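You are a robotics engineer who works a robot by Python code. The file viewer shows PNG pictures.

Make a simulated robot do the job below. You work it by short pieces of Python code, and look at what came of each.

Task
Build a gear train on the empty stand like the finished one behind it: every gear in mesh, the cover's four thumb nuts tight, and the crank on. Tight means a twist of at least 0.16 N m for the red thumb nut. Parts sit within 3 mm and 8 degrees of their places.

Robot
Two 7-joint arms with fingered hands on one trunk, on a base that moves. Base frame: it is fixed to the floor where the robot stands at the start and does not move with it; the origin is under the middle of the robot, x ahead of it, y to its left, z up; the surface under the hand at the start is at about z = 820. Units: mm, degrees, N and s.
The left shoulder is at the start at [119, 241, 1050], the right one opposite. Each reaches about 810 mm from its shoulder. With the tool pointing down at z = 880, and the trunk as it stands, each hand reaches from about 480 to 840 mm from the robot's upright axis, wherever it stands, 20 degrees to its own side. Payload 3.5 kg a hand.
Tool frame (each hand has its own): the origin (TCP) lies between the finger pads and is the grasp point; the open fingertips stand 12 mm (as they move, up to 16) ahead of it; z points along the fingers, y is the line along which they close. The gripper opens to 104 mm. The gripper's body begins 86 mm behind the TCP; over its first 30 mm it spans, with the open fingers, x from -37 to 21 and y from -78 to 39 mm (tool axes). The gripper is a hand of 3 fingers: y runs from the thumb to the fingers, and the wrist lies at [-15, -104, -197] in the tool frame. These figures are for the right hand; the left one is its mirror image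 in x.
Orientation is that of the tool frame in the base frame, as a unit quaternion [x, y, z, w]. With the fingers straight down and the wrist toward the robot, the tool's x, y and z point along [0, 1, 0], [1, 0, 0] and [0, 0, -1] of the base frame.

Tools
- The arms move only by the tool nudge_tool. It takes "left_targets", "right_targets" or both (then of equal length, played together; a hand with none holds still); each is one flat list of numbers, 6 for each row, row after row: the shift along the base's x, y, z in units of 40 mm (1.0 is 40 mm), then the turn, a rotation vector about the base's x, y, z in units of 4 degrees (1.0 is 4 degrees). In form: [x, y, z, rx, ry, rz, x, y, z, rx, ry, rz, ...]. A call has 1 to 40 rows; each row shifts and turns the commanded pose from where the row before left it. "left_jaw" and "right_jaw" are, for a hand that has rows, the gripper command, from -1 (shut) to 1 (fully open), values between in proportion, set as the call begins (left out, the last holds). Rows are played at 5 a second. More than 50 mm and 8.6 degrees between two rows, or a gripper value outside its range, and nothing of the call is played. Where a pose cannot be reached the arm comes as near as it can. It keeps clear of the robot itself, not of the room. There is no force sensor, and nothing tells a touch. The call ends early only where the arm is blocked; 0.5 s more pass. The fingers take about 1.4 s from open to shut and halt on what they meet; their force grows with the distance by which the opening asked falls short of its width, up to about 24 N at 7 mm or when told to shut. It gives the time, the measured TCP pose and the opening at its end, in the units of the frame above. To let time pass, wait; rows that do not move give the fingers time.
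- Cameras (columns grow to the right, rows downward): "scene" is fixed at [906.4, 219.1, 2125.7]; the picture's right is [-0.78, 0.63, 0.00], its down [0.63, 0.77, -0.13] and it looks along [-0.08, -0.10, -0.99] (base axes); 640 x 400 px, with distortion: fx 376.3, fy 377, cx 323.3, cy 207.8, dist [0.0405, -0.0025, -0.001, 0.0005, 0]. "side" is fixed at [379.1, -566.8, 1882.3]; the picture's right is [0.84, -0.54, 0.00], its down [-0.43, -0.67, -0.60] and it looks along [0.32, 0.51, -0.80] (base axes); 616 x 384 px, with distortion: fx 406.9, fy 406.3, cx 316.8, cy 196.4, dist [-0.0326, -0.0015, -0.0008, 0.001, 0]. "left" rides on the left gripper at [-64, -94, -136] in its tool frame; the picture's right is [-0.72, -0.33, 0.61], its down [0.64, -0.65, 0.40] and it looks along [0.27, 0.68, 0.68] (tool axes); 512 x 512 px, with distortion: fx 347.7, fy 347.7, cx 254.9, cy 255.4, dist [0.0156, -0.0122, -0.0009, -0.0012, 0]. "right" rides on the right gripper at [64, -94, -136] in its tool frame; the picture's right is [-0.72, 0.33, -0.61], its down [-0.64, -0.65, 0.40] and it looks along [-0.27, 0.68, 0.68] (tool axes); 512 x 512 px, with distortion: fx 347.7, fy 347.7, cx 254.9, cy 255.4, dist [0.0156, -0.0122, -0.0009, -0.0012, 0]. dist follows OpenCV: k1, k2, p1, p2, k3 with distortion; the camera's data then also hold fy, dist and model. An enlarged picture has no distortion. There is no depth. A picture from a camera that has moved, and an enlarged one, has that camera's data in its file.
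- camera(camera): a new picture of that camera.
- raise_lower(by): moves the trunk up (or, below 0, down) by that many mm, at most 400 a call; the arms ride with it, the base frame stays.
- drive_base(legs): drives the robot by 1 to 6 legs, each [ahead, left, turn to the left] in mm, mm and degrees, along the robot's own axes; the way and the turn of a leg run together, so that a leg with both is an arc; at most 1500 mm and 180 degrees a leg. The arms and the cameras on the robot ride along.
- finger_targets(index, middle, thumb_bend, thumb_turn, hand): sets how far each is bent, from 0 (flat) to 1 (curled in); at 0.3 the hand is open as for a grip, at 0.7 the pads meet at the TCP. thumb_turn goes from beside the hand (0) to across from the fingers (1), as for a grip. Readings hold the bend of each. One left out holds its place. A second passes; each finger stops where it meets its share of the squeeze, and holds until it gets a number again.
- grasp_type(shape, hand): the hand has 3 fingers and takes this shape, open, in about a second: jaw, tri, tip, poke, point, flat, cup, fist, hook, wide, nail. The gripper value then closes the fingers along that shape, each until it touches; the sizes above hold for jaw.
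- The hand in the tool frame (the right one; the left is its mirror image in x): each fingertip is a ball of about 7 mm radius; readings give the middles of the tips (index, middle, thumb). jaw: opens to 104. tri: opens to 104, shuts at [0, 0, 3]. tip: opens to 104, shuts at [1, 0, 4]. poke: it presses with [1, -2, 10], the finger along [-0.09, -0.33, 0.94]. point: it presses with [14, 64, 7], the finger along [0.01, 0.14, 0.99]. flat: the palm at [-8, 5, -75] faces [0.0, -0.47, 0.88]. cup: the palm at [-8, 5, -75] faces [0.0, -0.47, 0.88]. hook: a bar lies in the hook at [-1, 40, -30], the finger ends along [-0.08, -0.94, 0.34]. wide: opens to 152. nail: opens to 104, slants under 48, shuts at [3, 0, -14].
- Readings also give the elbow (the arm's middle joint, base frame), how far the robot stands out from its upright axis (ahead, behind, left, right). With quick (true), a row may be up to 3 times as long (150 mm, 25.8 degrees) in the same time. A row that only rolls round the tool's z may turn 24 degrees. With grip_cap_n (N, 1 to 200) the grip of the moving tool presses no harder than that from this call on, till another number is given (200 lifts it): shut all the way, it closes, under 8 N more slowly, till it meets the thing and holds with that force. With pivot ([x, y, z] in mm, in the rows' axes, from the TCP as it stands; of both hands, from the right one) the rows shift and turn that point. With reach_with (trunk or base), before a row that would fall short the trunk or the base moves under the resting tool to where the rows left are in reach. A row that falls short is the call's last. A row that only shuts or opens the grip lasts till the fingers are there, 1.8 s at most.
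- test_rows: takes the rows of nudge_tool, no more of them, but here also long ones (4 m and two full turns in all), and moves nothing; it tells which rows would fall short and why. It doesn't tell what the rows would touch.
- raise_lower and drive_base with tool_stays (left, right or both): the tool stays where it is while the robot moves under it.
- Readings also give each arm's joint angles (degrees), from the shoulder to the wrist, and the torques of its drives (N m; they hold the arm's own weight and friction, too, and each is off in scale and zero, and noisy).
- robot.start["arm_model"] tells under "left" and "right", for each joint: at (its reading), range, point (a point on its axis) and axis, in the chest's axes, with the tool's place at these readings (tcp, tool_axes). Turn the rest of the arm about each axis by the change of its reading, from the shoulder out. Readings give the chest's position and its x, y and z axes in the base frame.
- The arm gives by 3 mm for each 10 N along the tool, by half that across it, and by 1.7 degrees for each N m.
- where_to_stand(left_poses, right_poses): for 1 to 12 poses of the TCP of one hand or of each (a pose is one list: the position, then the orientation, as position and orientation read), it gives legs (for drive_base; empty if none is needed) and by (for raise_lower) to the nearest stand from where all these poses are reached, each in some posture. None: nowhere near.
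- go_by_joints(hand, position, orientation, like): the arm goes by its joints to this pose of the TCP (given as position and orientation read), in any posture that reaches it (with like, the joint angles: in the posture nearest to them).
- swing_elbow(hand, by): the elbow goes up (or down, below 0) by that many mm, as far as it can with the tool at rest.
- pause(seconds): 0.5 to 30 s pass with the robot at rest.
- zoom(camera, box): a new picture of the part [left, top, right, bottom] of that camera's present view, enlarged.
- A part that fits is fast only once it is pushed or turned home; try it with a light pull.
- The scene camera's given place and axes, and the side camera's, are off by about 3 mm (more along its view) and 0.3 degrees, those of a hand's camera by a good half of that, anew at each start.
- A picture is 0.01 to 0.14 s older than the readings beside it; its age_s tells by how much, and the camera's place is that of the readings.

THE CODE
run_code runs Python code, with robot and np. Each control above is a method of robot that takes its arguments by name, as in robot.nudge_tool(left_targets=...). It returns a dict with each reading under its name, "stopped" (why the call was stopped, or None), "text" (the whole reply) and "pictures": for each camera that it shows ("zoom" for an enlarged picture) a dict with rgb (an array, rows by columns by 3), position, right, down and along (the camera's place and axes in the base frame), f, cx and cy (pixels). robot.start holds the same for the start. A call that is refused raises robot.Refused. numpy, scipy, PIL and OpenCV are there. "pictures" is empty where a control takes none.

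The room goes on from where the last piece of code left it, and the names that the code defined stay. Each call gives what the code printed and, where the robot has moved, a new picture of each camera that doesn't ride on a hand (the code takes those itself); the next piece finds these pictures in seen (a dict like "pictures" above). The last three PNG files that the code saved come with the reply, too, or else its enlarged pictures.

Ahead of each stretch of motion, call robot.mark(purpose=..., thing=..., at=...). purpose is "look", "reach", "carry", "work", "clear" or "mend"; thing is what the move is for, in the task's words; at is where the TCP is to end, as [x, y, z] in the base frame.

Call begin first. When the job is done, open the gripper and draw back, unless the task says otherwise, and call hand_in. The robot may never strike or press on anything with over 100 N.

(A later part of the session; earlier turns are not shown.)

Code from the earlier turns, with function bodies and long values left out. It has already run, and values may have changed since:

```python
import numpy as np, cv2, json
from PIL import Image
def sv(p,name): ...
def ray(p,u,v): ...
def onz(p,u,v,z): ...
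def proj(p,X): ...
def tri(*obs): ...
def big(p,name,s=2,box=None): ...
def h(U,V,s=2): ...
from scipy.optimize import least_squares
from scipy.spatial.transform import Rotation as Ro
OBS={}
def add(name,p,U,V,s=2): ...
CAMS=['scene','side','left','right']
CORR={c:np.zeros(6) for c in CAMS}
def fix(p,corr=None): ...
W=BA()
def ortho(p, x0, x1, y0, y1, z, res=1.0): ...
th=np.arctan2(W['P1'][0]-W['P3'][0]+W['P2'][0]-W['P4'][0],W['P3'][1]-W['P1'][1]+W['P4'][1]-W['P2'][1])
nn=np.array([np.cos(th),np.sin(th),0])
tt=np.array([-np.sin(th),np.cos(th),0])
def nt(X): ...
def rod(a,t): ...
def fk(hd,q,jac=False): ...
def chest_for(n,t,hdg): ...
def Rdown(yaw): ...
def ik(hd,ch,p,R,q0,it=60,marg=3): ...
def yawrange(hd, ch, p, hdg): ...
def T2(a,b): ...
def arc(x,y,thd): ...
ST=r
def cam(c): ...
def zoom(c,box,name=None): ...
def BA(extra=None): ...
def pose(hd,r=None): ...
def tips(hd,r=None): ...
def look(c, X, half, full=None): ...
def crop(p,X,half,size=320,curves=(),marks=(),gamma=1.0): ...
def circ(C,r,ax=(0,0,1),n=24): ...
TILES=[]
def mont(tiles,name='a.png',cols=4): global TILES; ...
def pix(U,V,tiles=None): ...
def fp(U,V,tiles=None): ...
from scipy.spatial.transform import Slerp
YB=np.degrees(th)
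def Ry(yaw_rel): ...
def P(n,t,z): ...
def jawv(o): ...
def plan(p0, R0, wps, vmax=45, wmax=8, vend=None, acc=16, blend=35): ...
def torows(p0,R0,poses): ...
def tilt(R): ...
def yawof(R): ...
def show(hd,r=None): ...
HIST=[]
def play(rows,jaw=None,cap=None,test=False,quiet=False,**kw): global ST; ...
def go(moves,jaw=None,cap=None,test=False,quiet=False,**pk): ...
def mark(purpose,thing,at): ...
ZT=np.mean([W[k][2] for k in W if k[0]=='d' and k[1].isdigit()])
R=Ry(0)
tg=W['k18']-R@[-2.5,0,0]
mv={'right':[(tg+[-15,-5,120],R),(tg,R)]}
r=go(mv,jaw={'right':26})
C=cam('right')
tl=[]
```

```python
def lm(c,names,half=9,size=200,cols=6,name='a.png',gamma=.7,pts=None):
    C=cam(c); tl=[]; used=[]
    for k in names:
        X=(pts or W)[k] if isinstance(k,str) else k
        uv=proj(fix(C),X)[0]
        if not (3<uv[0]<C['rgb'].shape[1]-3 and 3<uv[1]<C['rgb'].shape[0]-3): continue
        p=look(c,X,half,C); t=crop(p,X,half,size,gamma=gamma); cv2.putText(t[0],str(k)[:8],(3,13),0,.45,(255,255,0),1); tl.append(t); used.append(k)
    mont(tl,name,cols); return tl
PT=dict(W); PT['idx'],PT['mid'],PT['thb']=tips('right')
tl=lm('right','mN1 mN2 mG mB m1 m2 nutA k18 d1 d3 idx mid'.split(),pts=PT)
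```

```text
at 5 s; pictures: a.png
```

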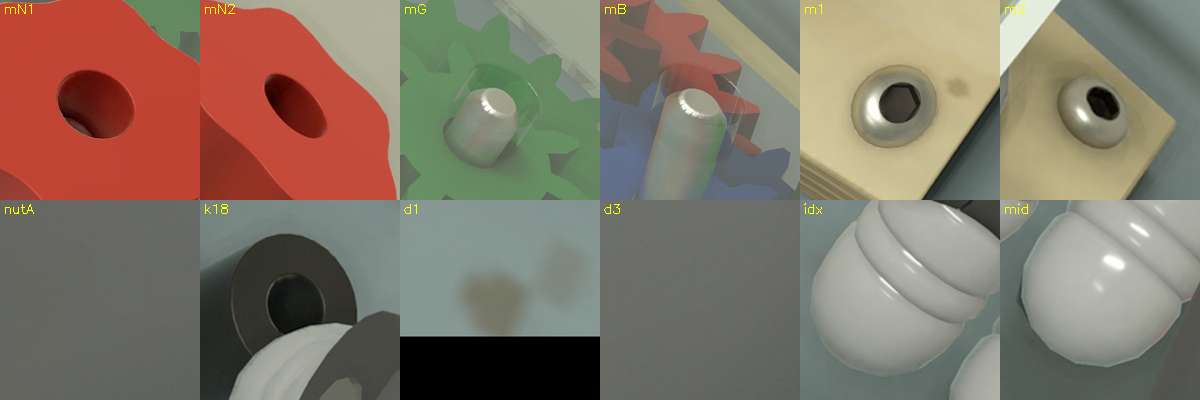

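```python
def addm(d):
    for k,(U,V) in d.items(): OBS.setdefault(k,[]).append(pix(U,V))
addm({'mN1':(96,104),'mN2':(296,105),'mG':(499,102),'mB':(699,103),'m1':(900,102),'m2':(1103,102),'k18':(296,304),'d1':(494,300)})
W.update(BA()); ZT=np.mean([W[k][2] for k in W if k[0]=='d' and k[1].isdigit()]); print(ZT,W['k18'])
R=Ry(0); tg=W['k18']-R@[-2.3,1.0,0]; tg[2]=ZT+15
r=go({'right':[(tg,R,20)]}); print(tg)
def held(hd,X,half=30,name='a.png',size=500,gamma=.7,curves=(),marks=()):
    p=look(hd,X,half); t=crop(p,X,half,size,gamma=gamma,curves=curves,marks=marks); return t
t1=held('right',W['k18']-[0,0,5],marks=[W['k18']]); mont([t1])
```

```text
rms 0.56 sd red [0.96 0.91 1.42] pose dev max 0.93
{'scene': array([ 1.97,  0.96,  1.81,  0.08,  0.  , -0.03]), 'side': array([-0.75,  2.87,  4.7 ,  0.35,  0.15,  0.06]), 'left': array([-1.17, -0.45,  0.34, -0.16,  0.27,  0.08]), 'right': array([ 1.71,  0.42,  1.26,  0.05,  0.02, -0.06])}
818.3886667811654 [927.03 233.7  836.38]
right t=5.9 pos [925.8 237.2 835. ] nt [950.68 -97.9 ] yaw -0.1 tilt 0.34 open 24.4 tips [[5.9, 20.7, 3.6], [-10.8, 20.0, 4.3], [-0.1, -20.7, 2.8]] 
   q [103.6, 23.2, -89.5, 79.2, 54.3, -72.8, 67.2] tau [10.94, -0.87, 7.17, 1.13, -0.28, 0.41, 0.1] elbow [ 688. -342. 1039.] 
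[925.3  235.51 833.39]
at 6 s; pictures: scene, side, a.png
```

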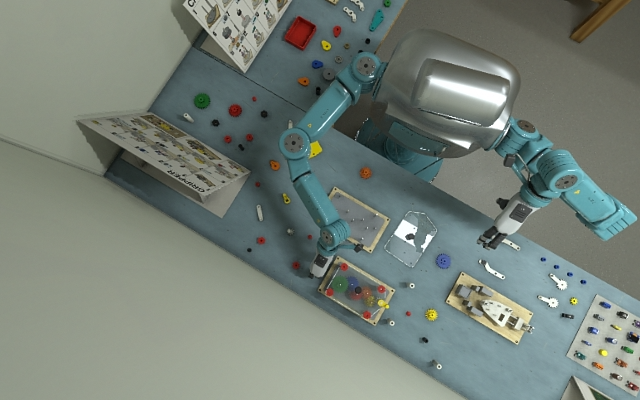

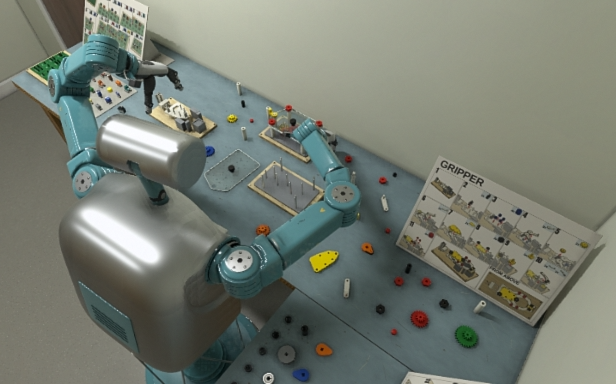

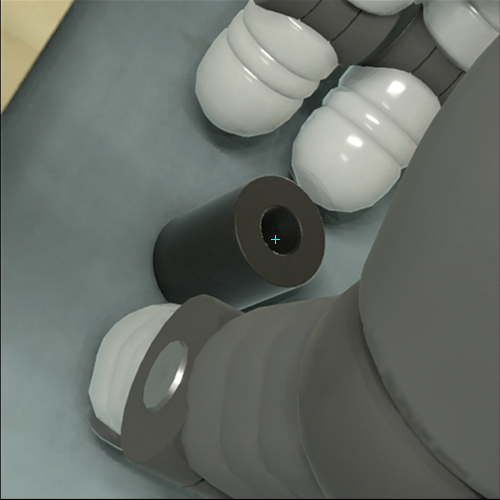

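```python
tl=lm('right','mN1 mN2 mG mB m1 m2 k18 d1'.split(),cols=4)
for s in HIST: 
    ch=(np.array(s['chest position']),np.array(s['chest axes']).T); p,Rr,_=fk('right',s['right_joint angles'])
    print(s['right_position'],ch[0]+ch[1]@p,s['chest position'],s['robot x, y, heading'],s['right_orientation'])
```

```text
[926.0, 235.2, 862.7] [925.63 236.99 864.54] [343.0, 83.1, 1055.9] [253.3, 39.9, 25.9] [0.571, 0.821, 0.002, -0.001]
[925.8, 237.2, 835.0] [925.36 236.82 834.36] [343.1, 83.1, 1055.9] [253.3, 39.9, 25.9] [0.573, 0.82, -0.003, 0.0]
at 6 s; pictures: a.png
```

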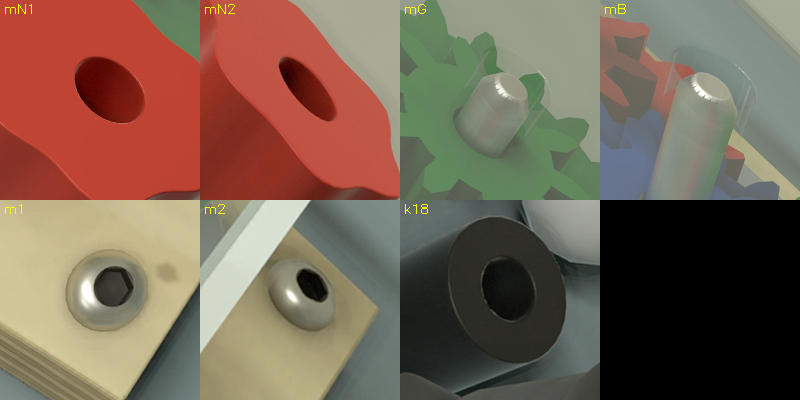

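```python
addm({'mN1':(110,90),'mN2':(307,89),'mG':(510,86),'mB':(712,87),'m1':(113,286),'m2':(312,285),'k18':(509,288)})
LASTP=TILES[0][3]
import inspect
MOUNT={}
def camM(p):
    M=np.stack([p['right'],p['down'],p['along']],1); U,_,Vt=np.linalg.svd(M); return U@Vt
for hd,lst in (('right',[(robot.start,robot.start['pictures']['right']),(HIST[-1],LASTP),(HIST[0],C)]),('left',[(robot.start,robot.start['pictures']['left'])])):
    for s,p in lst:
        a,Ra=pose(hd,s); print(hd,Ra.T@(p['position']-a),(Ra.T@camM(p)).round(4).tolist())
Mm=np.mean([pose('right',s)[1].T@camM(p) for s,p in [(robot.start,robot.start['pictures']['right']),(HIST[-1],LASTP),(HIST[0],C)]],0); U,_,Vt=np.linalg.svd(Mm); Mm=U@Vt
MOUNT['right']=(np.array([64,-94,-136.]),Mm)
F=np.diag([-1,1,1.]); MOUNT['left']=(np.array([-64,-94,-136.]),F@Mm@np.diag([-1,1,1.]))
print(MOUNT)
```

```text
right [  63.4  -95.  -134.3] [[-0.7195, -0.6402, -0.269], [0.3262, -0.6536, 0.6829], [-0.6131, 0.4036, 0.6791]]
right [  63.14  -94.09 -135.16] [[-0.7215, -0.6389, -0.2669], [0.3256, -0.6533, 0.6835], [-0.6111, 0.4063, 0.6794]]
right [  64.67  -94.62 -135.75] [[-0.7182, -0.642, -0.2682], [0.3272, -0.6518, 0.6842], [-0.6141, 0.4037, 0.6782]]
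left [ -64.77  -94.89 -135.7 ] [[-0.7192, 0.6417, 0.2664], [-0.3272, -0.6511, 0.6849], [0.613, 0.4054, 0.6782]]
{'right': (array([  64.,  -94., -136.]), array([[-0.72, -0.64, -0.27],
       [ 0.33, -0.65,  0.68],
       [-0.61,  0.4 ,  0.68]])), 'left': (array([ -64.,  -94., -136.]), array([[-0.72,  0.64,  0.27],
       [-0.33, -0.65,  0.68],
       [ 0.61,  0.4 ,  0.68]]))}
at 6 s; pictures: none, as the robot has not moved
```

```python
src=None
def BA(extra=None):
    names=[k for k,v in OBS.items() if len(set(tuple(np.round(o[0]['position'])) for o in v))>1]
    idx={k:i for i,k in enumerate(names)}
    X0=np.array([W[k] if k in W else tri(*[(fix(p),u,v) for p,u,v in OBS[k]])[0] for k in names])
    poses={}; O=[]
    for k in names:
        for p,u,v in OBS[k]:
            key=(p['cam'],)+tuple(np.round(p['position'],1))
            if key not in poses: poses[key]=(len(poses),CAMS.index(p['cam']),np.array(p['position']),camM(p))
            o,d=ray(p,u,v); dc=np.linalg.solve(np.stack([p['right'],p['down'],p['along']],1),d)
            dist=np.linalg.norm(X0[idx[k]]-o)
            O.append((idx[k],poses[key][0],dc[0]/dc[2],dc[1]/dc[2],(0.25 if CAMS.index(p['cam'])<2 else max(.08,dist*4e-4))*(2 if k[0]=='d' else 1)))
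    O=np.array(O); oi=O[:,0].astype(int); op=O[:,1].astype(int)
    PV=sorted(poses.values(),key=lambda a:a[0]); pc=np.array([a[1] for a in PV]); pp=np.array([a[2] for a in PV]); pM=np.array([a[3] for a in PV]); nP=len(PV)
    sig=np.array([[3,3,5,.3,.3,.3]]*2+[[1.7,1.7,2.5,.18,.18,.18]]*2)
    psig=np.where((pc<2)[:,None],1e-3,np.array([.8,.8,.8,.15,.15,.15]))
    grps=[([idx[g] for g in grp if g in idx],s) for grp,s in ((['s1','s2','s3','s4','m1','m2','m3','gs'],.15),(['P1','P2','P3','P4'],.1),(['green','blue','red','orange','yellow','mG','mB','mO'],.1),(['nutA','nutB','nutC','nutD','bn1'],.15),(['w1','w2','w3','w4'],.15),(['gG','gR','gB','gY'],.15),([n for n in names if n[0]=='d' and n[1].isdigit()],.5))]
    def res(x):
        c=x[:24].reshape(4,6); e=x[24:24+6*nP].reshape(nP,6); X=x[24+6*nP:].reshape(-1,3)
        cc=c[pc]+e*psig; pos=pp+np.einsum('nij,nj->ni',pM,cc[:,:3]); M=pM@Ro.from_rotvec(np.radians(cc[:,3:])).as_matrix()
        v=np.einsum('nji,nj->ni',M[op],X[oi]-pos[op])
        r=[((v[:,:2]-O[:,2:4]*v[:,2:])/O[:,4:5]).ravel(),(c/sig).ravel(),e.ravel()]
        for g,s in grps: r.append((X[g,2]-X[g,2].mean())/s)
        if extra: r.append(extra(dict(zip(CAMS,c)),dict(zip(names,X))))
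        return np.concatenate(r)
    x=np.concatenate([np.concatenate([CORR[c] for c in CAMS]),np.zeros(6*nP),X0.ravel()])
    for it in range(7):
        r=res(x); J=np.stack([(res(x+1e-4*e)-r)/1e-4 for e in np.eye(len(x))],1)
        w=(1+(r/2)**2)**-.25 if it>1 else np.ones(len(r)); Jw=J*w[:,None]; x=x-np.linalg.solve(Jw.T@Jw,Jw.T@(r*w))
    cov=np.linalg.inv(Jw.T@Jw); i=24+6*nP+3*idx['red']; r=res(x)
    CORR.update(dict(zip(CAMS,x[:24].reshape(4,6))))
    ro=np.linalg.norm(r[:2*len(O)].reshape(-1,2),axis=1)
    print('rms',np.sqrt(np.mean(r[:2*len(O)]**2)).round(2),'sd red',np.sqrt(np.diag(cov)[i:i+3]),'pose dev max',np.abs(x[24:24+6*nP]).max().round(2),'worst',[(names[oi[j]],ro[j].round(1).item()) for j in np.argsort(-ro)[:3]]); print(CORR)
    return dict(zip(names,x[24+6*nP:].reshape(-1,3)))
def reBA(extra=None):
    global ZT
    W.update(BA(extra)); ZT=W['s1'][2]*.25+W['s2'][2]*.25+W['s3'][2]*.25+W['s4'][2]*.25-13.5
    print('ZT',ZT,'spots',np.mean([W[k][2] for k in W if k[0]=='d' and k[1].isdigit()]),'red',W['red'])
reBA()
EST={hd:dict(zip(('p','R'),pose(hd)),vp=.64,vr=.04) for hd in ('left','right')}
def est(hd): return EST[hd]['p'].copy(),EST[hd]['R'].copy()
def fuse(hd,p,R,vp=.64,vr=.04):
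    E=EST[hd]; k=E['vp']/(E['vp']+vp); E['p']=E['p']+k*(p-E['p']); E['vp']*=1-k
    k=E['vr']/(E['vr']+vr); E['R']=Ro.from_rotvec(k*Ro.from_matrix(R@E['R'].T).as_rotvec()).as_matrix()@E['R']; E['vr']*=1-k
def repose(p,T=None):
    hd=p['cam']
    if hd not in MOUNT: return p
    a,Ra=T or est(hd); q=dict(p); q['position']=a+Ra@MOUNT[hd][0]; q['right'],q['down'],q['along']=(Ra@MOUNT[hd][1]).T
    return q
def cam(c):
    p=robot.camera(camera=c)['pictures'][c]; p['cam']=c; q=repose(p); q['raw']=p; return q
def zoom(c,box,name=None):
    p=robot.zoom(camera=c,box=[int(round(b)) for b in box])['pictures']['zoom']; p['cam']=c
    if name: sv(p,name)
    q=repose(p); q['raw']=p; return q
def pnp(hd,d,keep=True,sp=1.0,sr=.2,pts=None):
    # d: name -> pixel in the last montage
    ob=[(k,)+pix(*uv) for k,uv in d.items()]; a,Ra=est(hd); PP=pts or W
    def T(x): return a+x[:3],Ro.from_rotvec(np.radians(x[3:])).as_matrix()@Ra
    def res(x):
        r=[]
        for k,p,u,v in ob:
            q=fix(repose(p,T(x))); e=proj(q,PP[k])[0]-[u,v]; r+=list(e*np.linalg.norm(PP[k]-q['position'])/q['f']/.12)
        return np.concatenate([r,x[:3]/sp,x[3:]/sr])
    s=least_squares(res,np.zeros(6),loss='soft_l1',f_scale=2); cov=np.linalg.inv(s.jac.T@s.jac)
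    EST[hd]['p'],EST[hd]['R']=T(s.x); EST[hd]['vp']=.04; EST[hd]['vr']=.004
    print('pnp',hd,'shift',s.x,'sd',np.sqrt(np.diag(cov)),'res mm',(np.abs(s.fun[:2*len(ob)]).max()*.12).round(2),'-> p',EST[hd]['p'],'yaw %.2f tilt %.2f'%(yawof(EST[hd]['R']),tilt(EST[hd]['R'])))
    if keep:
        for k,p,u,v in ob: OBS.setdefault(k,[]).append((p.get('raw',p),u,v))
def tips(hd):
    p,R=est(hd); return np.array(ST[hd+'_fingertips'])@R.T+p
def play(rows,jaw=None,cap=None,test=False,quiet=False,contact=False,**kw):
    global ST
    n=max(len(v) for v in rows.values()); assert n<=40,n
    a={hd+'_targets':[float(x) for x in np.concatenate(list(v)+[np.zeros(6)]*(n-len(v)))] for hd,v in rows.items()}
    if test:
        r=robot.test_rows(**a); print('rows',n,r['text'].split('\n')[0] if 'every row' in r['text'] else r['text']); return r
    for hd,o in (jaw or {}).items(): a[hd+'_jaw']=jawv(o)
    if cap: a['grip_cap_n']=cap
    r=robot.nudge_tool(**a,**kw); ST=r; HIST.append({k:v for k,v in r.items() if k!='pictures'})
    for hd,v in rows.items():
        E=EST[hd]; L=0; A=0
        for row in v:
            E['p']=E['p']+row[:3]*40; E['R']=Ro.from_rotvec(np.radians(row[3:]*4)).as_matrix()@E['R']; L+=np.linalg.norm(row[:3])*40; A+=np.linalg.norm(row[3:])*4
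        E['vp']+=min(.3,(.004*L+.01*A)**2)+.005; E['vr']+=min(.02,(.001*L+.003*A)**2)+.0005
        pm,Rm=pose(hd); dp=pm-E['p']; dr=np.degrees(Ro.from_matrix(Rm@E['R'].T).as_rotvec())
        if r['stopped'] or (np.linalg.norm(dp)>4 and not contact): E['vp']=25; E['vr']=1; print('!! off',dp)
        if not contact: fuse(hd,pm,Rm)
        if not quiet or r['stopped']:
            print(hd,'t=%.1f'%r['time'],'est',E['p'],'nt',nt(E['p'])[:2],'yaw %.1f'%yawof(E['R']),'reading-pred',dp,dr,'open',r[hd+'_grip_width'],'tips',r[hd+'_fingertips'],'\n   q',r[hd+'_joint angles'],'tau',r[hd+'_joint torques'],'elbow',nt(np.array(r[hd+'_elbow'])).round(),'STOP '+str(r['stopped']) if r['stopped'] else '')
    if r['stopped'] or 'short' in r['text']: print(r['text'].split('time:')[0], r['text'][-300:])
    return r
def go(moves,jaw=None,cap=None,test=False,quiet=False,contact=False,**pk):
    rows={}
    for hd,wps in moves.items():
        p0,R0=est(hd); rows[hd]=torows(p0,R0,plan(p0,R0,wps,**pk))
    return play(rows,jaw,cap,test,quiet,contact)
def grip(hd,o,cap=None,quiet=False): return play({hd:[np.zeros(6)]},{hd:o},cap,quiet=quiet)
def intool(hd,X): p,R=est(hd); return R.T@(np.array(X)-p)
def fromtool(hd,x): p,R=est(hd); return p+R@np.array(x)
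pnp('right',{'mN1':(110,90),'mN2':(307,89),'mG':(510,86),'mB':(712,87),'m1':(113,286),'m2':(312,285),'k18':(509,288)},keep=False)
print(intool('right',W['k18']))
```

```text
rms 0.53 sd red [1.26 1.14 1.54] pose dev max 1.03 worst [('mG', 2.3), ('mO', 2.0), ('k18', 2.0)]
{'scene': array([ 2.12,  0.89,  1.86,  0.07,  0.02, -0.03]), 'side': array([-1.14,  2.36,  4.87,  0.33,  0.15,  0.08]), 'left': array([-1.14, -0.42,  0.24, -0.14,  0.2 ,  0.07]), 'right': array([ 1.31,  0.37,  0.96,  0.01, -0.02, -0.07])}
ZT 818.5286762751459 spots 818.5141704063617 red [751.67 187.56 895.32]
pnp right shift [-0.73 -1.01 -1.63  0.08  0.08 -0.08] sd [0.09 0.06 0.1  0.06 0.06 0.05] res mm 0.09 -> p [925.07 236.19 833.37] yaw -0.22 tilt 0.34
[-2.58  0.7  -3.12]
at 6 s; pictures: none, as the robot has not moved
```

```python
mark('reach','18 mm black spacer sleeve',est('right')[0])
r=grip('right',0,cap=7)
X=W['k18']
t1=held('right',X-[0,0,5],25,marks=[X],curves=[circ(X,6.2),circ(X,2.9,n=12),circ(X-[0,0,18],6.2)],size=700); mont([t1])
```

```text
right t=7.4 est [925.1  236.27 833.51] nt [949.7  -98.54] yaw -0.2 reading-pred [0.53 1.11 2.03] [ 0.02 -0.14  0.08] open 2.0 tips [[5.7, 2.8, 2.5], [-12.9, 9.8, 3.7], [2.0, -5.4, 2.1]] 
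   q [103.7, 23.2, -89.5, 79.3, 54.3, -72.9, 67.2] tau [11.09, -0.37, 7.13, 0.68, -0.21, 0.3, 0.06] elbow [ 688. -342. 1039.]
at 7 s; pictures: scene, side, a.png
```

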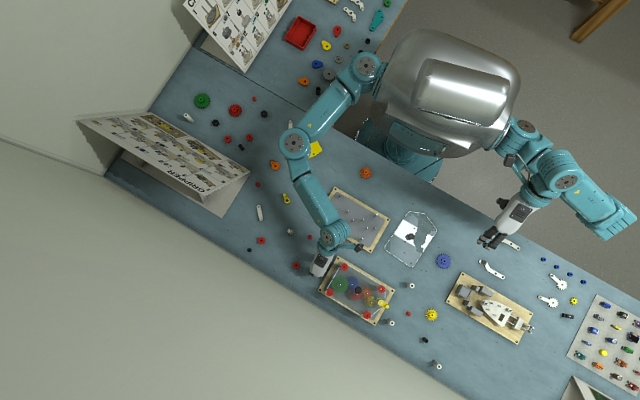

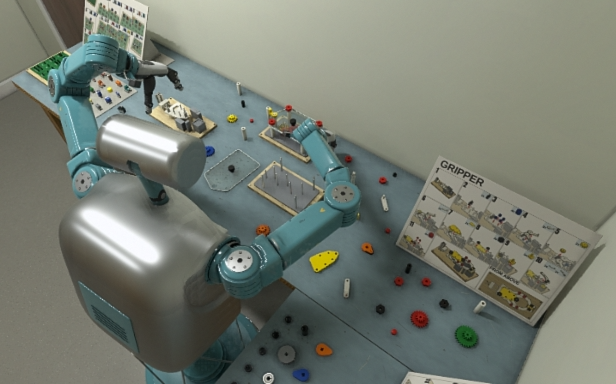

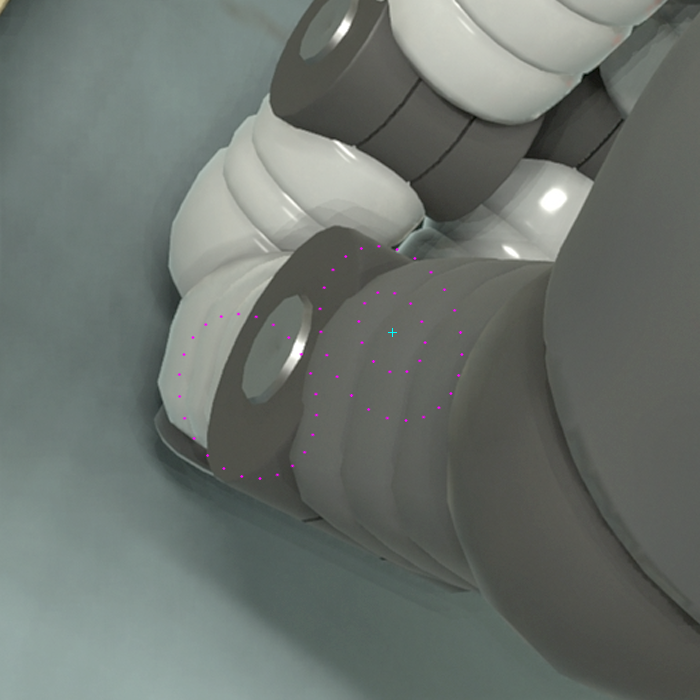

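```python
tl=[]
for c in ('left','side','scene','right'):
    X=W['k18']; C=cam(c); print(c,proj(fix(C),X)); p=look(c,X,60,C)
    tl.append(crop(p,X,60,500,marks=[W['k18']],gamma=.7))
mont(tl,'b.png',2)
print(ST['text'])
```

```text
left [[505.65  71.1 ]]
side [[324.37 155.79]]
scene [[320.69 264.32]]
right [[246.91 324.87]]
time: 7.4
left_position: [508.8, 423.1, 1145.7]
left_orientation: [0.532, 0.847, 0.001, 0.0]
left_grip_width: 103.7
left_shape: jaw
left_bend: [0.3, 0.3, 0.3, 0.97]
left_fingertips: [[-6.0, 57.4, 2.9], [10.9, 58.4, 4.0], [0.4, -58.9, 1.8]]
left_joint angles: [140.1, 54.2, -59.2, 120.3, 103.6, -115.2, 68.6]
left_joint torques: [6.74, -2.37, 2.84, -2.28, -0.77, 0.41, 0.01]
left_elbow: [296.2, 583.6, 1173.2]
right_position: [925.6, 237.3, 835.4]
right_orientation: [0.573, 0.82, -0.002, 0.0]
right_grip_width: 2.0
right_shape: jaw
right_bend: [0.71, 0.68, 0.72, 1.0]
right_fingertips: [[5.7, 2.8, 2.5], [-12.9, 9.8, 3.7], [2.0, -5.4, 2.1]]
right_joint angles: [103.7, 23.2, -89.5, 79.3, 54.3, -72.9, 67.2]
right_joint torques: [11.09, -0.37, 7.13, 0.68, -0.21, 0.3, 0.06]
right_elbow: [763.7, -82.7, 1039.1]
right joints allow a turn about the tool's z of: [70.0, -90.0]
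trunk travel left (down, up): [-150.0, 604.0]
robot x, y, heading: [253.3, 39.9, 25.9]
stands out: [741.0, 240.0, 543.0, 397.0]
chest position: [343.0, 83.1, 1055.9]
chest axes: [[0.8658, 0.416, -0.2782], [-0.4331, 0.9013, 0.0], [0.2508, 0.1205, 0.9605]]
at 7 s; pictures: b.png
```

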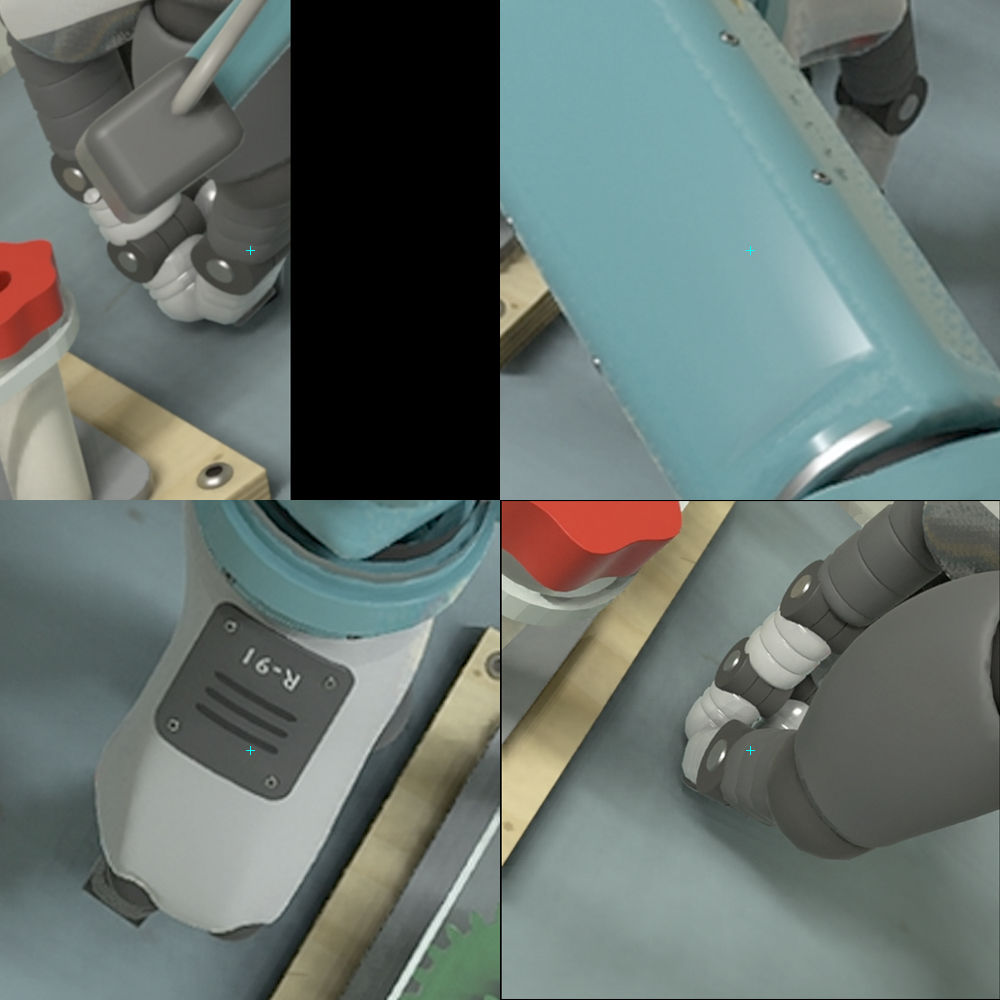

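```python
mark('mend','18 mm black spacer sleeve',est('right')[0])
r=grip('right',30,cap=7)
X=W['k18']
t1=held('right',X-[0,0,5],35,marks=[X],curves=[circ(X,6.2),circ(X,2.9,n=12),circ(X-[0,0,18],6.2)],size=700); mont([t1])
```

```text
right t=8.6 est [925.14 236.34 833.63] nt [949.76 -98.48] yaw -0.2 reading-pred [0.5  1.03 1.79] [ 0.02 -0.13  0.08] open 28.4 tips [[5.5, 22.4, 4.3], [-10.5, 22.1, 4.6], [0.1, -22.8, 3.2]] 
   q [103.7, 23.2, -89.5, 79.3, 54.3, -72.9, 67.2] tau [11.19, -0.45, 7.2, 0.82, -0.26, 0.37, 0.05] elbow [ 688. -342. 1039.]
at 9 s; pictures: scene, side, a.png
```

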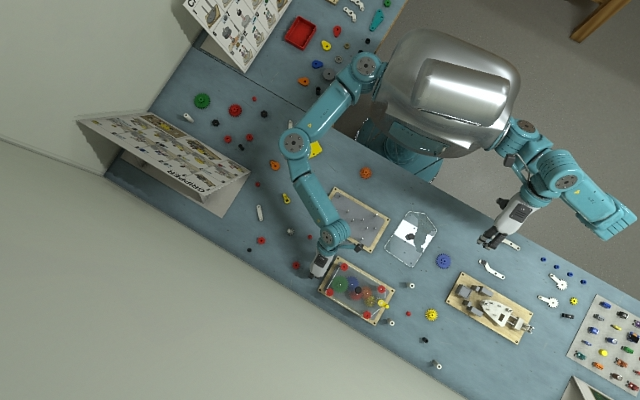

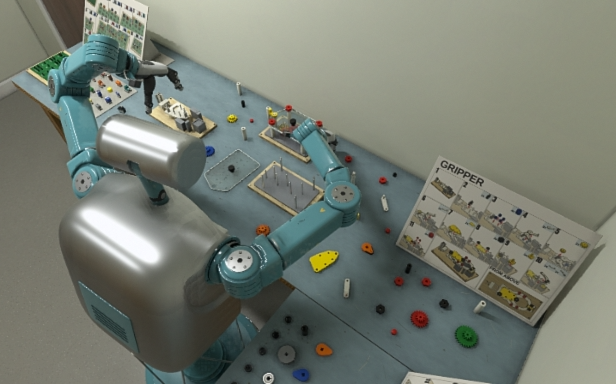

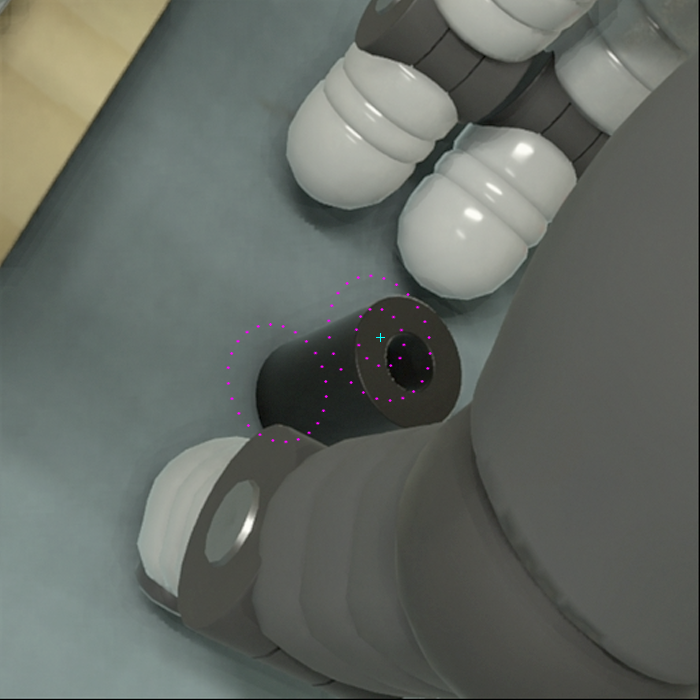

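```python
X=onz(*fp(409,361),W['k18'][2]); print(X,intool('right',X))
LOC={'k18':X}
R=Ry(0); tg=X-R@[-1.8,0.7,0]; tg[2]=ZT+14
r=go({'right':[(tg,R)]})
r=grip('right',7.5,cap=7)
t1=held('right',X-[0,0,5],25,marks=[X],curves=[circ(X,6.2),circ(X,2.9,n=12),circ(X-[0,0,18],6.2)],size=600)
t2=held('left',X-[0,0,5],25,marks=[X],curves=[circ(X,6.2),circ(X-[0,0,18],6.2)],size=600); mont([t1,t2])
```

```text
[927.96 230.25 836.49] [-6.69  0.55 -2.86]
right t=9.5 est [926.62 231.79 832.63] nt [ 949.58 -103.26] yaw 0.0 reading-pred [-0.78  1.3   1.47] [-0.2  -0.28  0.27] open 28.3 tips [[5.5, 22.4, 4.3], [-10.5, 22.1, 4.6], [0.1, -22.8, 3.2]] 
   q [103.5, 24.2, -89.5, 80.3, 53.7, -72.5, 67.1] tau [11.09, -1.06, 7.52, 0.62, -0.22, 0.24, 0.03] elbow [ 687. -347. 1035.] 
right t=11.0 est [926.57 231.89 832.74] nt [ 949.56 -103.15] yaw 0.1 reading-pred [-0.72  1.31  1.47] [-0.18 -0.25  0.24] open 9.6 tips [[6.0, 11.1, 4.4], [-10.7, 11.7, 3.5], [0.7, -11.3, 1.9]] 
   q [103.5, 24.1, -89.5, 80.2, 53.8, -72.5, 67.0] tau [11.02, -0.3, 7.28, 0.79, -0.27, 0.35, 0.06] elbow [ 687. -347. 1035.]
at 11 s; pictures: scene, side, a.png
```

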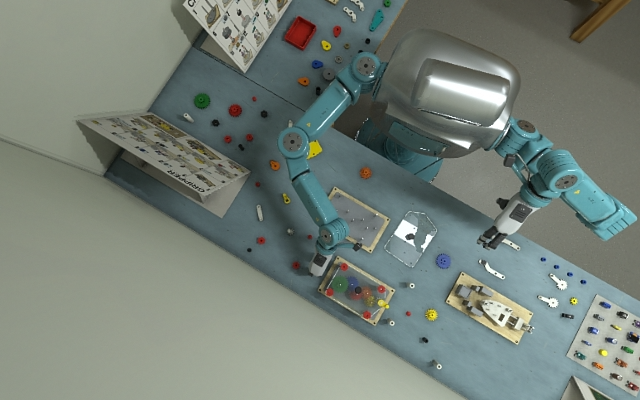

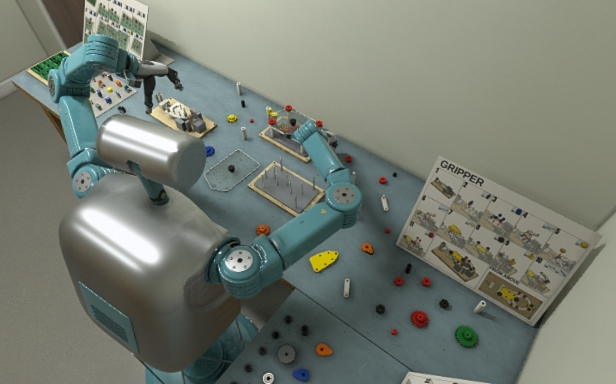

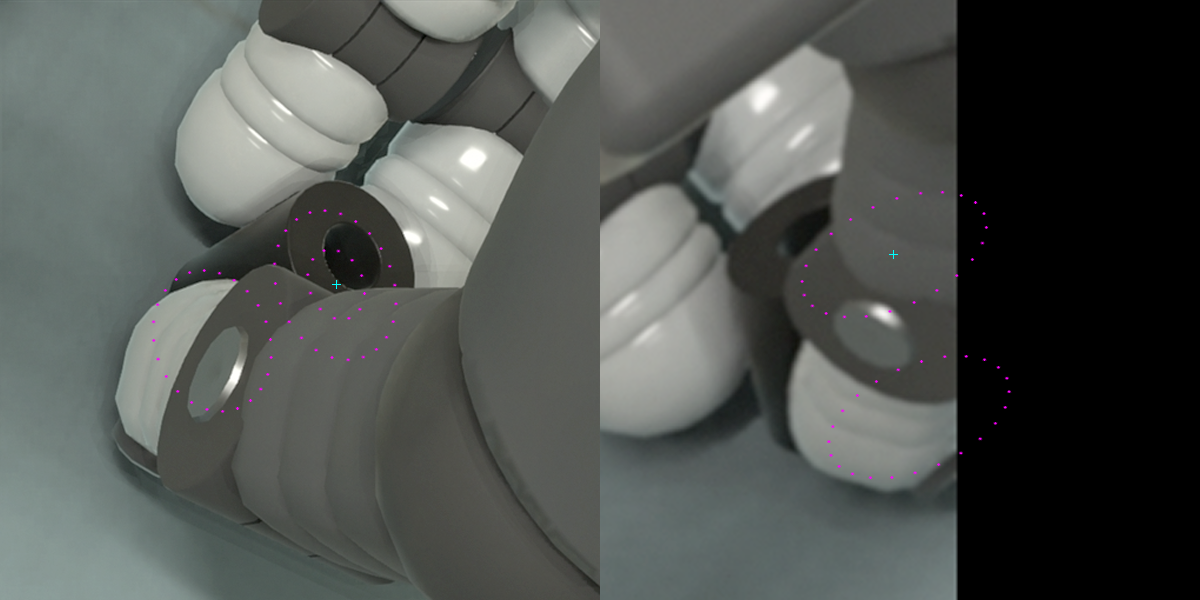

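```python
from scipy.ndimage import map_coordinates, gaussian_filter
def segdist(o,D,L,a,b):
    # distance of the rays o+s*D (s<L) to the segment a-b
    ts=np.linspace(0,1,9); Q=a+np.outer(ts,b-a)
    s=np.clip(((Q-o)@D.T),0,L); d=np.linalg.norm(o+s[:,:,None]*D[None]-Q[:,None],axis=2); return d,ts
def handcaps(hd):
    T=np.array(ST[hd+'_fingertips']); sx=1 if hd=='right' else -1; p,R=est(hd)
    th_=T[2]; a=th_+[0,0,0]; b=th_+np.array([0,-9-(60+th_[1])*.04,-19]); c=np.array([0,-38+(th_[1]+11)*.45,-45]); d=np.array([0,-48,-85.])
    caps=[(a,b,9,11.5),(b,c,11,13.5),(c,d,16,20)]
    for f,x in ((T[0],10*sx),(T[1],-13*sx)):
        caps+=[(f,f+[0,14,-14],7.3,8),(f+[0,14,-14],np.array([x,f[1]*.6+36,-38]),8.5,9.5)]
    return [(p+R@a,p+R@b,r1,r2) for a,b,r1,r2 in caps]
def visible(q,X,caps):
    D=X-q['position']; L=np.linalg.norm(D,axis=1); D=D/L[:,None]; ok=np.ones(len(X),bool)
    for a,b,r1,r2 in caps:
        d,ts=segdist(q['position'],D,L-2,a,b); ok&=(d>(r1+(r2-r1)*ts)[:,None]).all(0)
    return ok
def cylmodel(parts):
    # parts: ('c',z,r[,side]) circles, ('s',z0,z1,r) side lines; in the part's frame, z up
    def f(C,Rm,o):
        ol=Rm.T@(o-C); az=np.arctan2(ol[1],ol[0]); Pn=[];Tn=[]
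        for e in parts:
            if e[0]=='c':
                n=int(max(20,e[2]*7)); t=np.linspace(0,2*np.pi,n,endpoint=False) if len(e)<4 else np.linspace(-1.35,1.35,n//2)+(np.pi if e[3]=='far' else 0)
                t=t+az; Pn.append(np.stack([e[2]*np.cos(t),e[2]*np.sin(t),np.full(len(t),e[1])],1)); Tn.append(np.stack([-np.sin(t),np.cos(t),0*t],1))
            elif e[0]=='s':
                zs=np.linspace(e[1],e[2],int(abs(e[2]-e[1])*1.2)+2); a=np.arccos(min(.99,e[3]/np.hypot(ol[0],ol[1])))
                for s in (-1,1): Pn.append(np.stack([np.full(len(zs),e[3]*np.cos(az+s*a)),np.full(len(zs),e[3]*np.sin(az+s*a)),zs],1)); Tn.append(np.tile([0,0,1.],(len(zs),1)))
            elif e[0]=='p':
                Pn.append(e[1]); Tn.append(e[2])
        return np.vstack(Pn)@Rm.T+C,np.vstack(Tn)@Rm.T
    return f
def edges(q,img,X,Tn,w,gmin):
    uv=proj(q,X); t=proj(q,X+.05*Tn)-uv; t/=np.linalg.norm(t,axis=1)[:,None]+1e-12; nrm=np.stack([-t[:,1],t[:,0]],1)
    sc=q['f']/((X-q['position'])@q['along']); ns=int(w*sc.mean()*3)+3; s=np.linspace(-1,1,2*ns+1)[None]*(w*sc+1)[:,None]
    U=uv[:,0:1]+s*nrm[:,0:1]; V=uv[:,1:2]+s*nrm[:,1:2]
    pr=np.stack([map_coordinates(img[...,c],[V,U],order=1,mode='nearest') for c in range(3)],-1)
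    g=np.linalg.norm(np.gradient(pr,axis=1),axis=2)/(s[:,1]-s[:,0])[:,None]
    gw=g*np.exp(-.5*(s/(1.3*w*sc+1)[:,None])**2); j=gw[:,1:-1].argmax(1)+1; i=np.arange(len(X))
    gm=g[i,j]; pk=(gm>=g[i,j-1])&(gm>=g[i,j+1])
    ww=np.clip(g-.6*gm[:,None],0,None)*(np.abs(s-s[i,j][:,None])<1.6); off=(ww*s).sum(1)/(ww.sum(1)+1e-9)
    H,Wd=img.shape[:2]; ok=pk&(gm>gmin)&(uv[:,0]>3)&(uv[:,1]>3)&(uv[:,0]<Wd-4)&(uv[:,1]<H-4)
    return uv+off[:,None]*nrm,nrm,ok,sc
def prep(p):
    if 'pre' not in p: p['pre']=gaussian_filter(255*(p['rgb']/255.)**.7,(.9,.9,0))
    return p['pre']
def fitpart(views,model,C0,R0=np.eye(3),sig=(3,3,.3,4,4,1e-3),ws=(1.2,.8,.5,.35,.3),caps=None,gmin=2.0,half=18,size=450,verbose=True):
    C0=np.array(C0,float); x=np.zeros(6); sig=np.array(sig,float); Q=[fix(p) for p in views]
    caps=handcaps('right')+handcaps('left') if caps is None else caps
    def T(x): return C0+x[:3],Ro.from_rotvec(np.radians(x[3:])).as_matrix()@R0
    for w in ws:
        D=[]
        for p,q in zip(views,Q):
            X,Tn=model(*T(x),q['position']); e,nrm,ok,sc=edges(q,prep(p),X,Tn,max(w,w*.0),gmin); ok&=visible(q,X,caps); D.append((e,nrm,ok,sc))
        def res(x):
            r=[]
            for q,(e,nrm,ok,sc) in zip(Q,D):
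                X,_=model(*T(x),q['position']); r.append((((proj(q,X)-e)*nrm).sum(1)/sc)[ok]/max(.12,w/4))
            return np.concatenate(r+[x/sig*3])
        s=least_squares(res,x,loss='cauchy',f_scale=1,x_scale=np.minimum(sig,1)); x=s.x
    C,Rm=T(x); tl=[]; info=[]
    for p,q,(e,nrm,ok,sc) in zip(views,Q,D):
        X,_=model(C,Rm,q['position']); d=((proj(q,X)-e)*nrm).sum(1)/sc; inl=ok&(np.abs(d)<.2)
        im,(pp,A)=crop(p,X.mean(0),half,size,gamma=.7)
        for w_,o_ in zip(proj(q,X)@A[:,:2].T+A[:,2],inl): cv2.circle(im,(int(round(w_[0]*8)),int(round(w_[1]*8))),7,(0,255,0) if o_ else (255,0,255),-1,cv2.LINE_AA,3)
        tl.append((im,(pp,A))); info.append((int(inl.sum()),len(X),round(float(np.sqrt(np.mean(d[inl]**2))),3) if inl.any() else None))
    sd=np.sqrt(np.diag(np.linalg.inv(s.jac.T@s.jac+1e-9*np.eye(6))))*3
    if verbose: print('fit C',C,'shift',x[:3],'rot',x[3:],'axis',Rm[:,2].round(3),'sd',sd,'inliers',info)
    return C,Rm,tl
def sleeve(Hh,ro=6.2,ri=2.9): return cylmodel([('c',0,ro),('c',0,ri),('s',-1,-Hh+.5,ro),('c',-Hh,ro,'near')])
p1=TILES[0][3]; C0=onz(*fp(351,256),W['k18'][2])
for ro in (6.0,6.2,6.4):
    C,Rm,tl=fitpart([p1],sleeve(18,ro),C0)
C,Rm,tl=fitpart([p1],sleeve(18,6.2),C0,size=600); mont(tl); print(intool('right',C))
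```

```text
fit C [931.1  231.15 836.5 ] shift [0.14 0.06 0.01] rot [-0.6  -1.53 -0.  ] axis [-0.03  0.01  1.  ] sd [0.33 0.2  0.3  0.99 1.98 0.  ] inliers [(36, 125, 0.088)]
fit C [930.94 231.36 836.51] shift [-0.02  0.27  0.01] rot [-1.97 -0.7   0.  ] axis [-0.01  0.03  1.  ] sd [0.3  0.19 0.31 0.97 2.13 0.  ] inliers [(38, 126, 0.098)]
fit C [931.04 231.26 836.5 ] shift [0.07 0.16 0.01] rot [-2.16  1.32 -0.  ] axis [0.02 0.04 1.  ] sd [0.31 0.17 0.3  0.9  2.11 0.  ] inliers [(46, 128, 0.086)]
fit C [930.94 231.36 836.51] shift [-0.02  0.27  0.01] rot [-1.97 -0.7   0.  ] axis [-0.01  0.03  1.  ] sd [0.3  0.19 0.31 0.97 2.13 0.  ] inliers [(38, 126, 0.098)]
[-2.02  3.92 -3.76]
at 11 s; pictures: a.png
```

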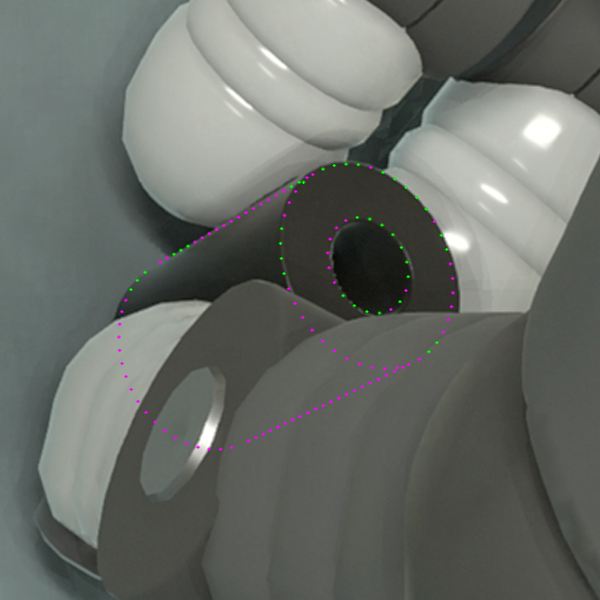

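```python
HOLD={}
def sethold(hd,name,C,Rm,H):
    p,R=est(hd); HOLD[hd]=dict(name=name,c=R.T@(C-p),R=R.T@Rm,H=H); print('in tool: top',HOLD[hd]['c'],'bottom',R.T@(C-Rm[:,2]*H-p))
def heldpose(hd):
    p,R=est(hd); return p+R@HOLD[hd]['c'],R@HOLD[hd]['R']
def tcp_for(hd,Xb,R):
    Hh=HOLD[hd]; return np.array(Xb)-R@(Hh['c']-Hh['R'][:,2]*Hh['H'])
sethold('right','k18',C,np.eye(3),18)
p,R=est('right'); R=Ry(0); tg=tcp_for('right',W['red']+[0,0,7],R)
RL=Ry(0); tl_=W['k27']-RL@[2.2,3,0]; tl_[2]=W['k27'][2]+22
pl,_=est('left')
mv={'right':[(p+[0,0,15],R,20),(p+[0,0,115],R),(tg+[0,0,35],R),(tg,R,20)],'left':[(tl_+[-20,-10,110],RL),(tl_,RL)]}
r=go(mv,test=True)
mark('carry','18 mm black spacer sleeve',tg)
r=go(mv,jaw={'left':28})
C=cam('right'); big(C,'a.png')
tl=lm('right','P1 P2 P3 P4 green blue red orange yellow white s1 s2 s3 s4 m1 m3'.split(),name='b.png')
```

```text
in tool: top [-2.02  3.92 -3.76] bottom [-2.    3.91 14.24]
rows 14 every row is in reach
right t=14.2 est [747.03 188.19 916.96] nt [765.99 -82.  ] yaw 0.1 reading-pred [-0.81  0.32  1.14] [-0.2  -0.28  0.27] open 8.5 tips [[5.4, 9.8, 3.3], [-10.7, 11.7, 3.5], [-0.9, -9.2, 3.0]] 
   q [113.2, 29.2, -84.3, 122.3, 63.0, -99.1, 94.5] tau [8.4, -0.17, 6.92, -0.61, -0.36, 0.04, 0.06] elbow [ 679. -377. 1090.] 
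left t=14.2 est [812.01 637.15 866.51] nt [982.35 316.72] yaw -0.1 reading-pred [-0.02  0.12 -1.02] [-0.03  0.16 -0.21] open 27.9 tips [[-6.1, 20.7, 4.3], [11.1, 20.8, 3.8], [0.2, -21.8, 3.1]] 
   q [102.8, 32.7, -78.8, 51.3, 73.4, -59.7, 14.1] tau [14.68, -0.29, 4.5, 0.84, 0.0, 0.83, -0.06] elbow [ 603.  363. 1040.]
at 14 s; pictures: scene, side, a.png, b.png
```

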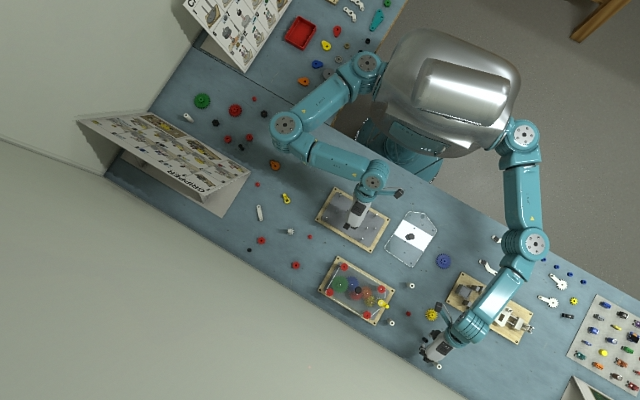

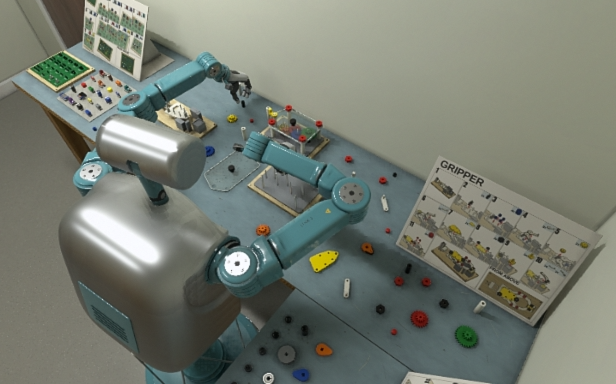

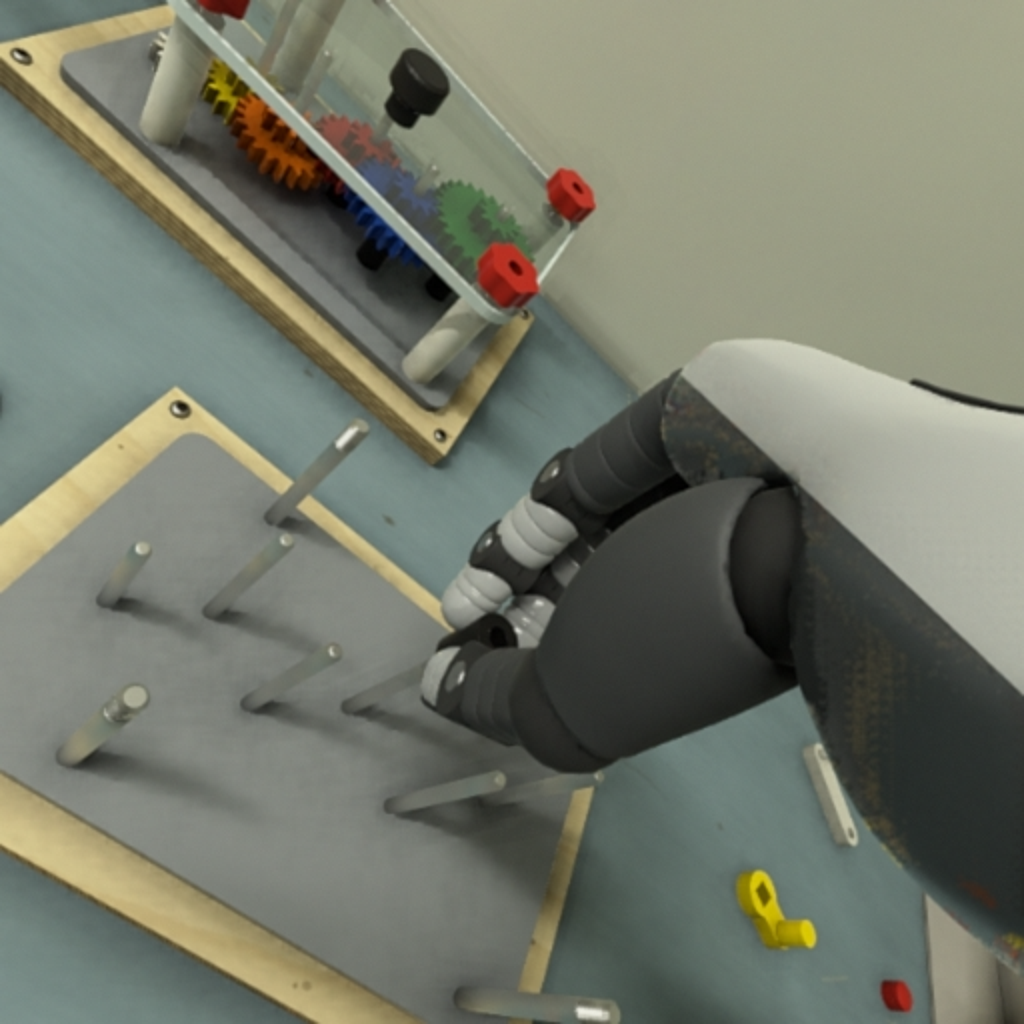

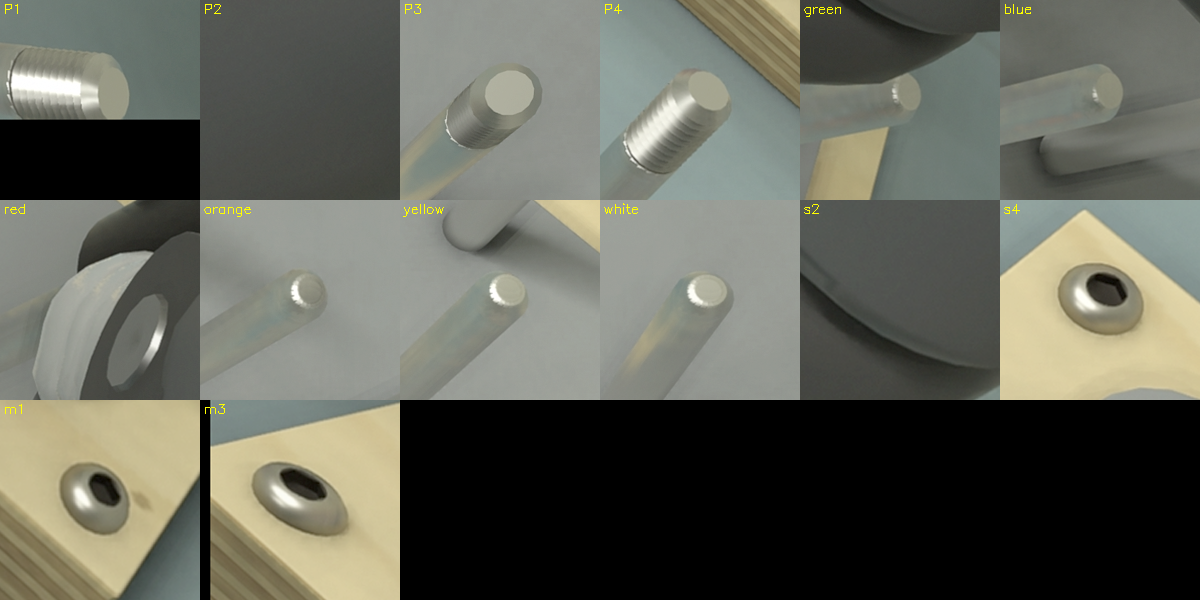

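```python
d={'P1':(113,94),'P3':(510,92),'P4':(708,90),'green':(908,93),'blue':(1108,92),'orange':(308,291),'yellow':(508,290),'white':(707,290),'s4':(1106,289),'m1':(104,489),'m3':(303,484)}
T_=list(TILES); addm({}) 
for k,uv in d.items():
    p,u,v=pix(*uv); OBS[k].append((p['raw'],u,v))
reBA(); pnp('right',d,keep=False)
def handcaps(hd):
    T=np.array(ST[hd+'_fingertips']); sx=1 if hd=='right' else -1; p,R=est(hd)
    th_=T[2]; a=th_+[0,0,0]; b=th_+np.array([0,-10,-19]); c=np.array([0,-40+(th_[1]+11)*.45,-45]); d=np.array([0,-48,-85.])
    caps=[(a,b,8,10),(b,c,9.5,11),(c,d,15,20)]
    for f,x in ((T[0],10*sx),(T[1],-13*sx)):
        caps+=[(f+[0,2.5,0],f+[0,14,-14],6,7),(f+[0,14,-14],np.array([x,f[1]*.6+36,-38]),8,9.5)]
    return [(p+R@a,p+R@b,r1,r2) for a,b,r1,r2 in caps]
C0,R0=heldpose('right'); p1=look('right',C0-[0,0,6],18)
C,Rm,tl=fitpart([p1],sleeve(18,6.3,2.8),C0,R0,ws=(2,1.5,1,.6,.35,.3),size=600); 
print(intool('right',C))
t2=held('side',C0-[0,0,10],40,size=600,curves=[circ(C,6.3)],marks=[W['red']])
mont(tl+[t2])
```

```text
rms 0.54 sd red [1.26 1.14 1.53] pose dev max 1.05 worst [('mG', 2.3), ('k18', 2.1), ('mO', 2.1)]
{'scene': array([ 2.24,  0.67,  1.82,  0.06,  0.01, -0.03]), 'side': array([-1.18,  2.42,  4.89,  0.34,  0.15,  0.08]), 'left': array([-1.08, -0.38,  0.27, -0.14,  0.19,  0.07]), 'right': array([ 1.42,  0.39,  0.99,  0.01, -0.02, -0.06])}
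ZT 818.4985049311276 spots 818.4668845926054 red [751.66 187.62 895.25]
pnp right shift [-0.65 -0.08 -1.19 -0.08 -0.15 -0.03] sd [0.06 0.05 0.09 0.03 0.05 0.02] res mm 0.11 -> p [746.38 188.12 915.77] yaw 0.08 tilt 0.30
fit C [750.71 187.53 919.59] shift [-0.03 -0.06  0.04] rot [0.69 0.82 0.  ] axis [ 0.01 -0.01  1.  ] sd [0.34 0.18 0.36 0.82 1.37 0.  ] inliers [(52, 128, 0.078)]
[-2.07  3.88 -3.8 ]
at 14 s; pictures: a.png
```

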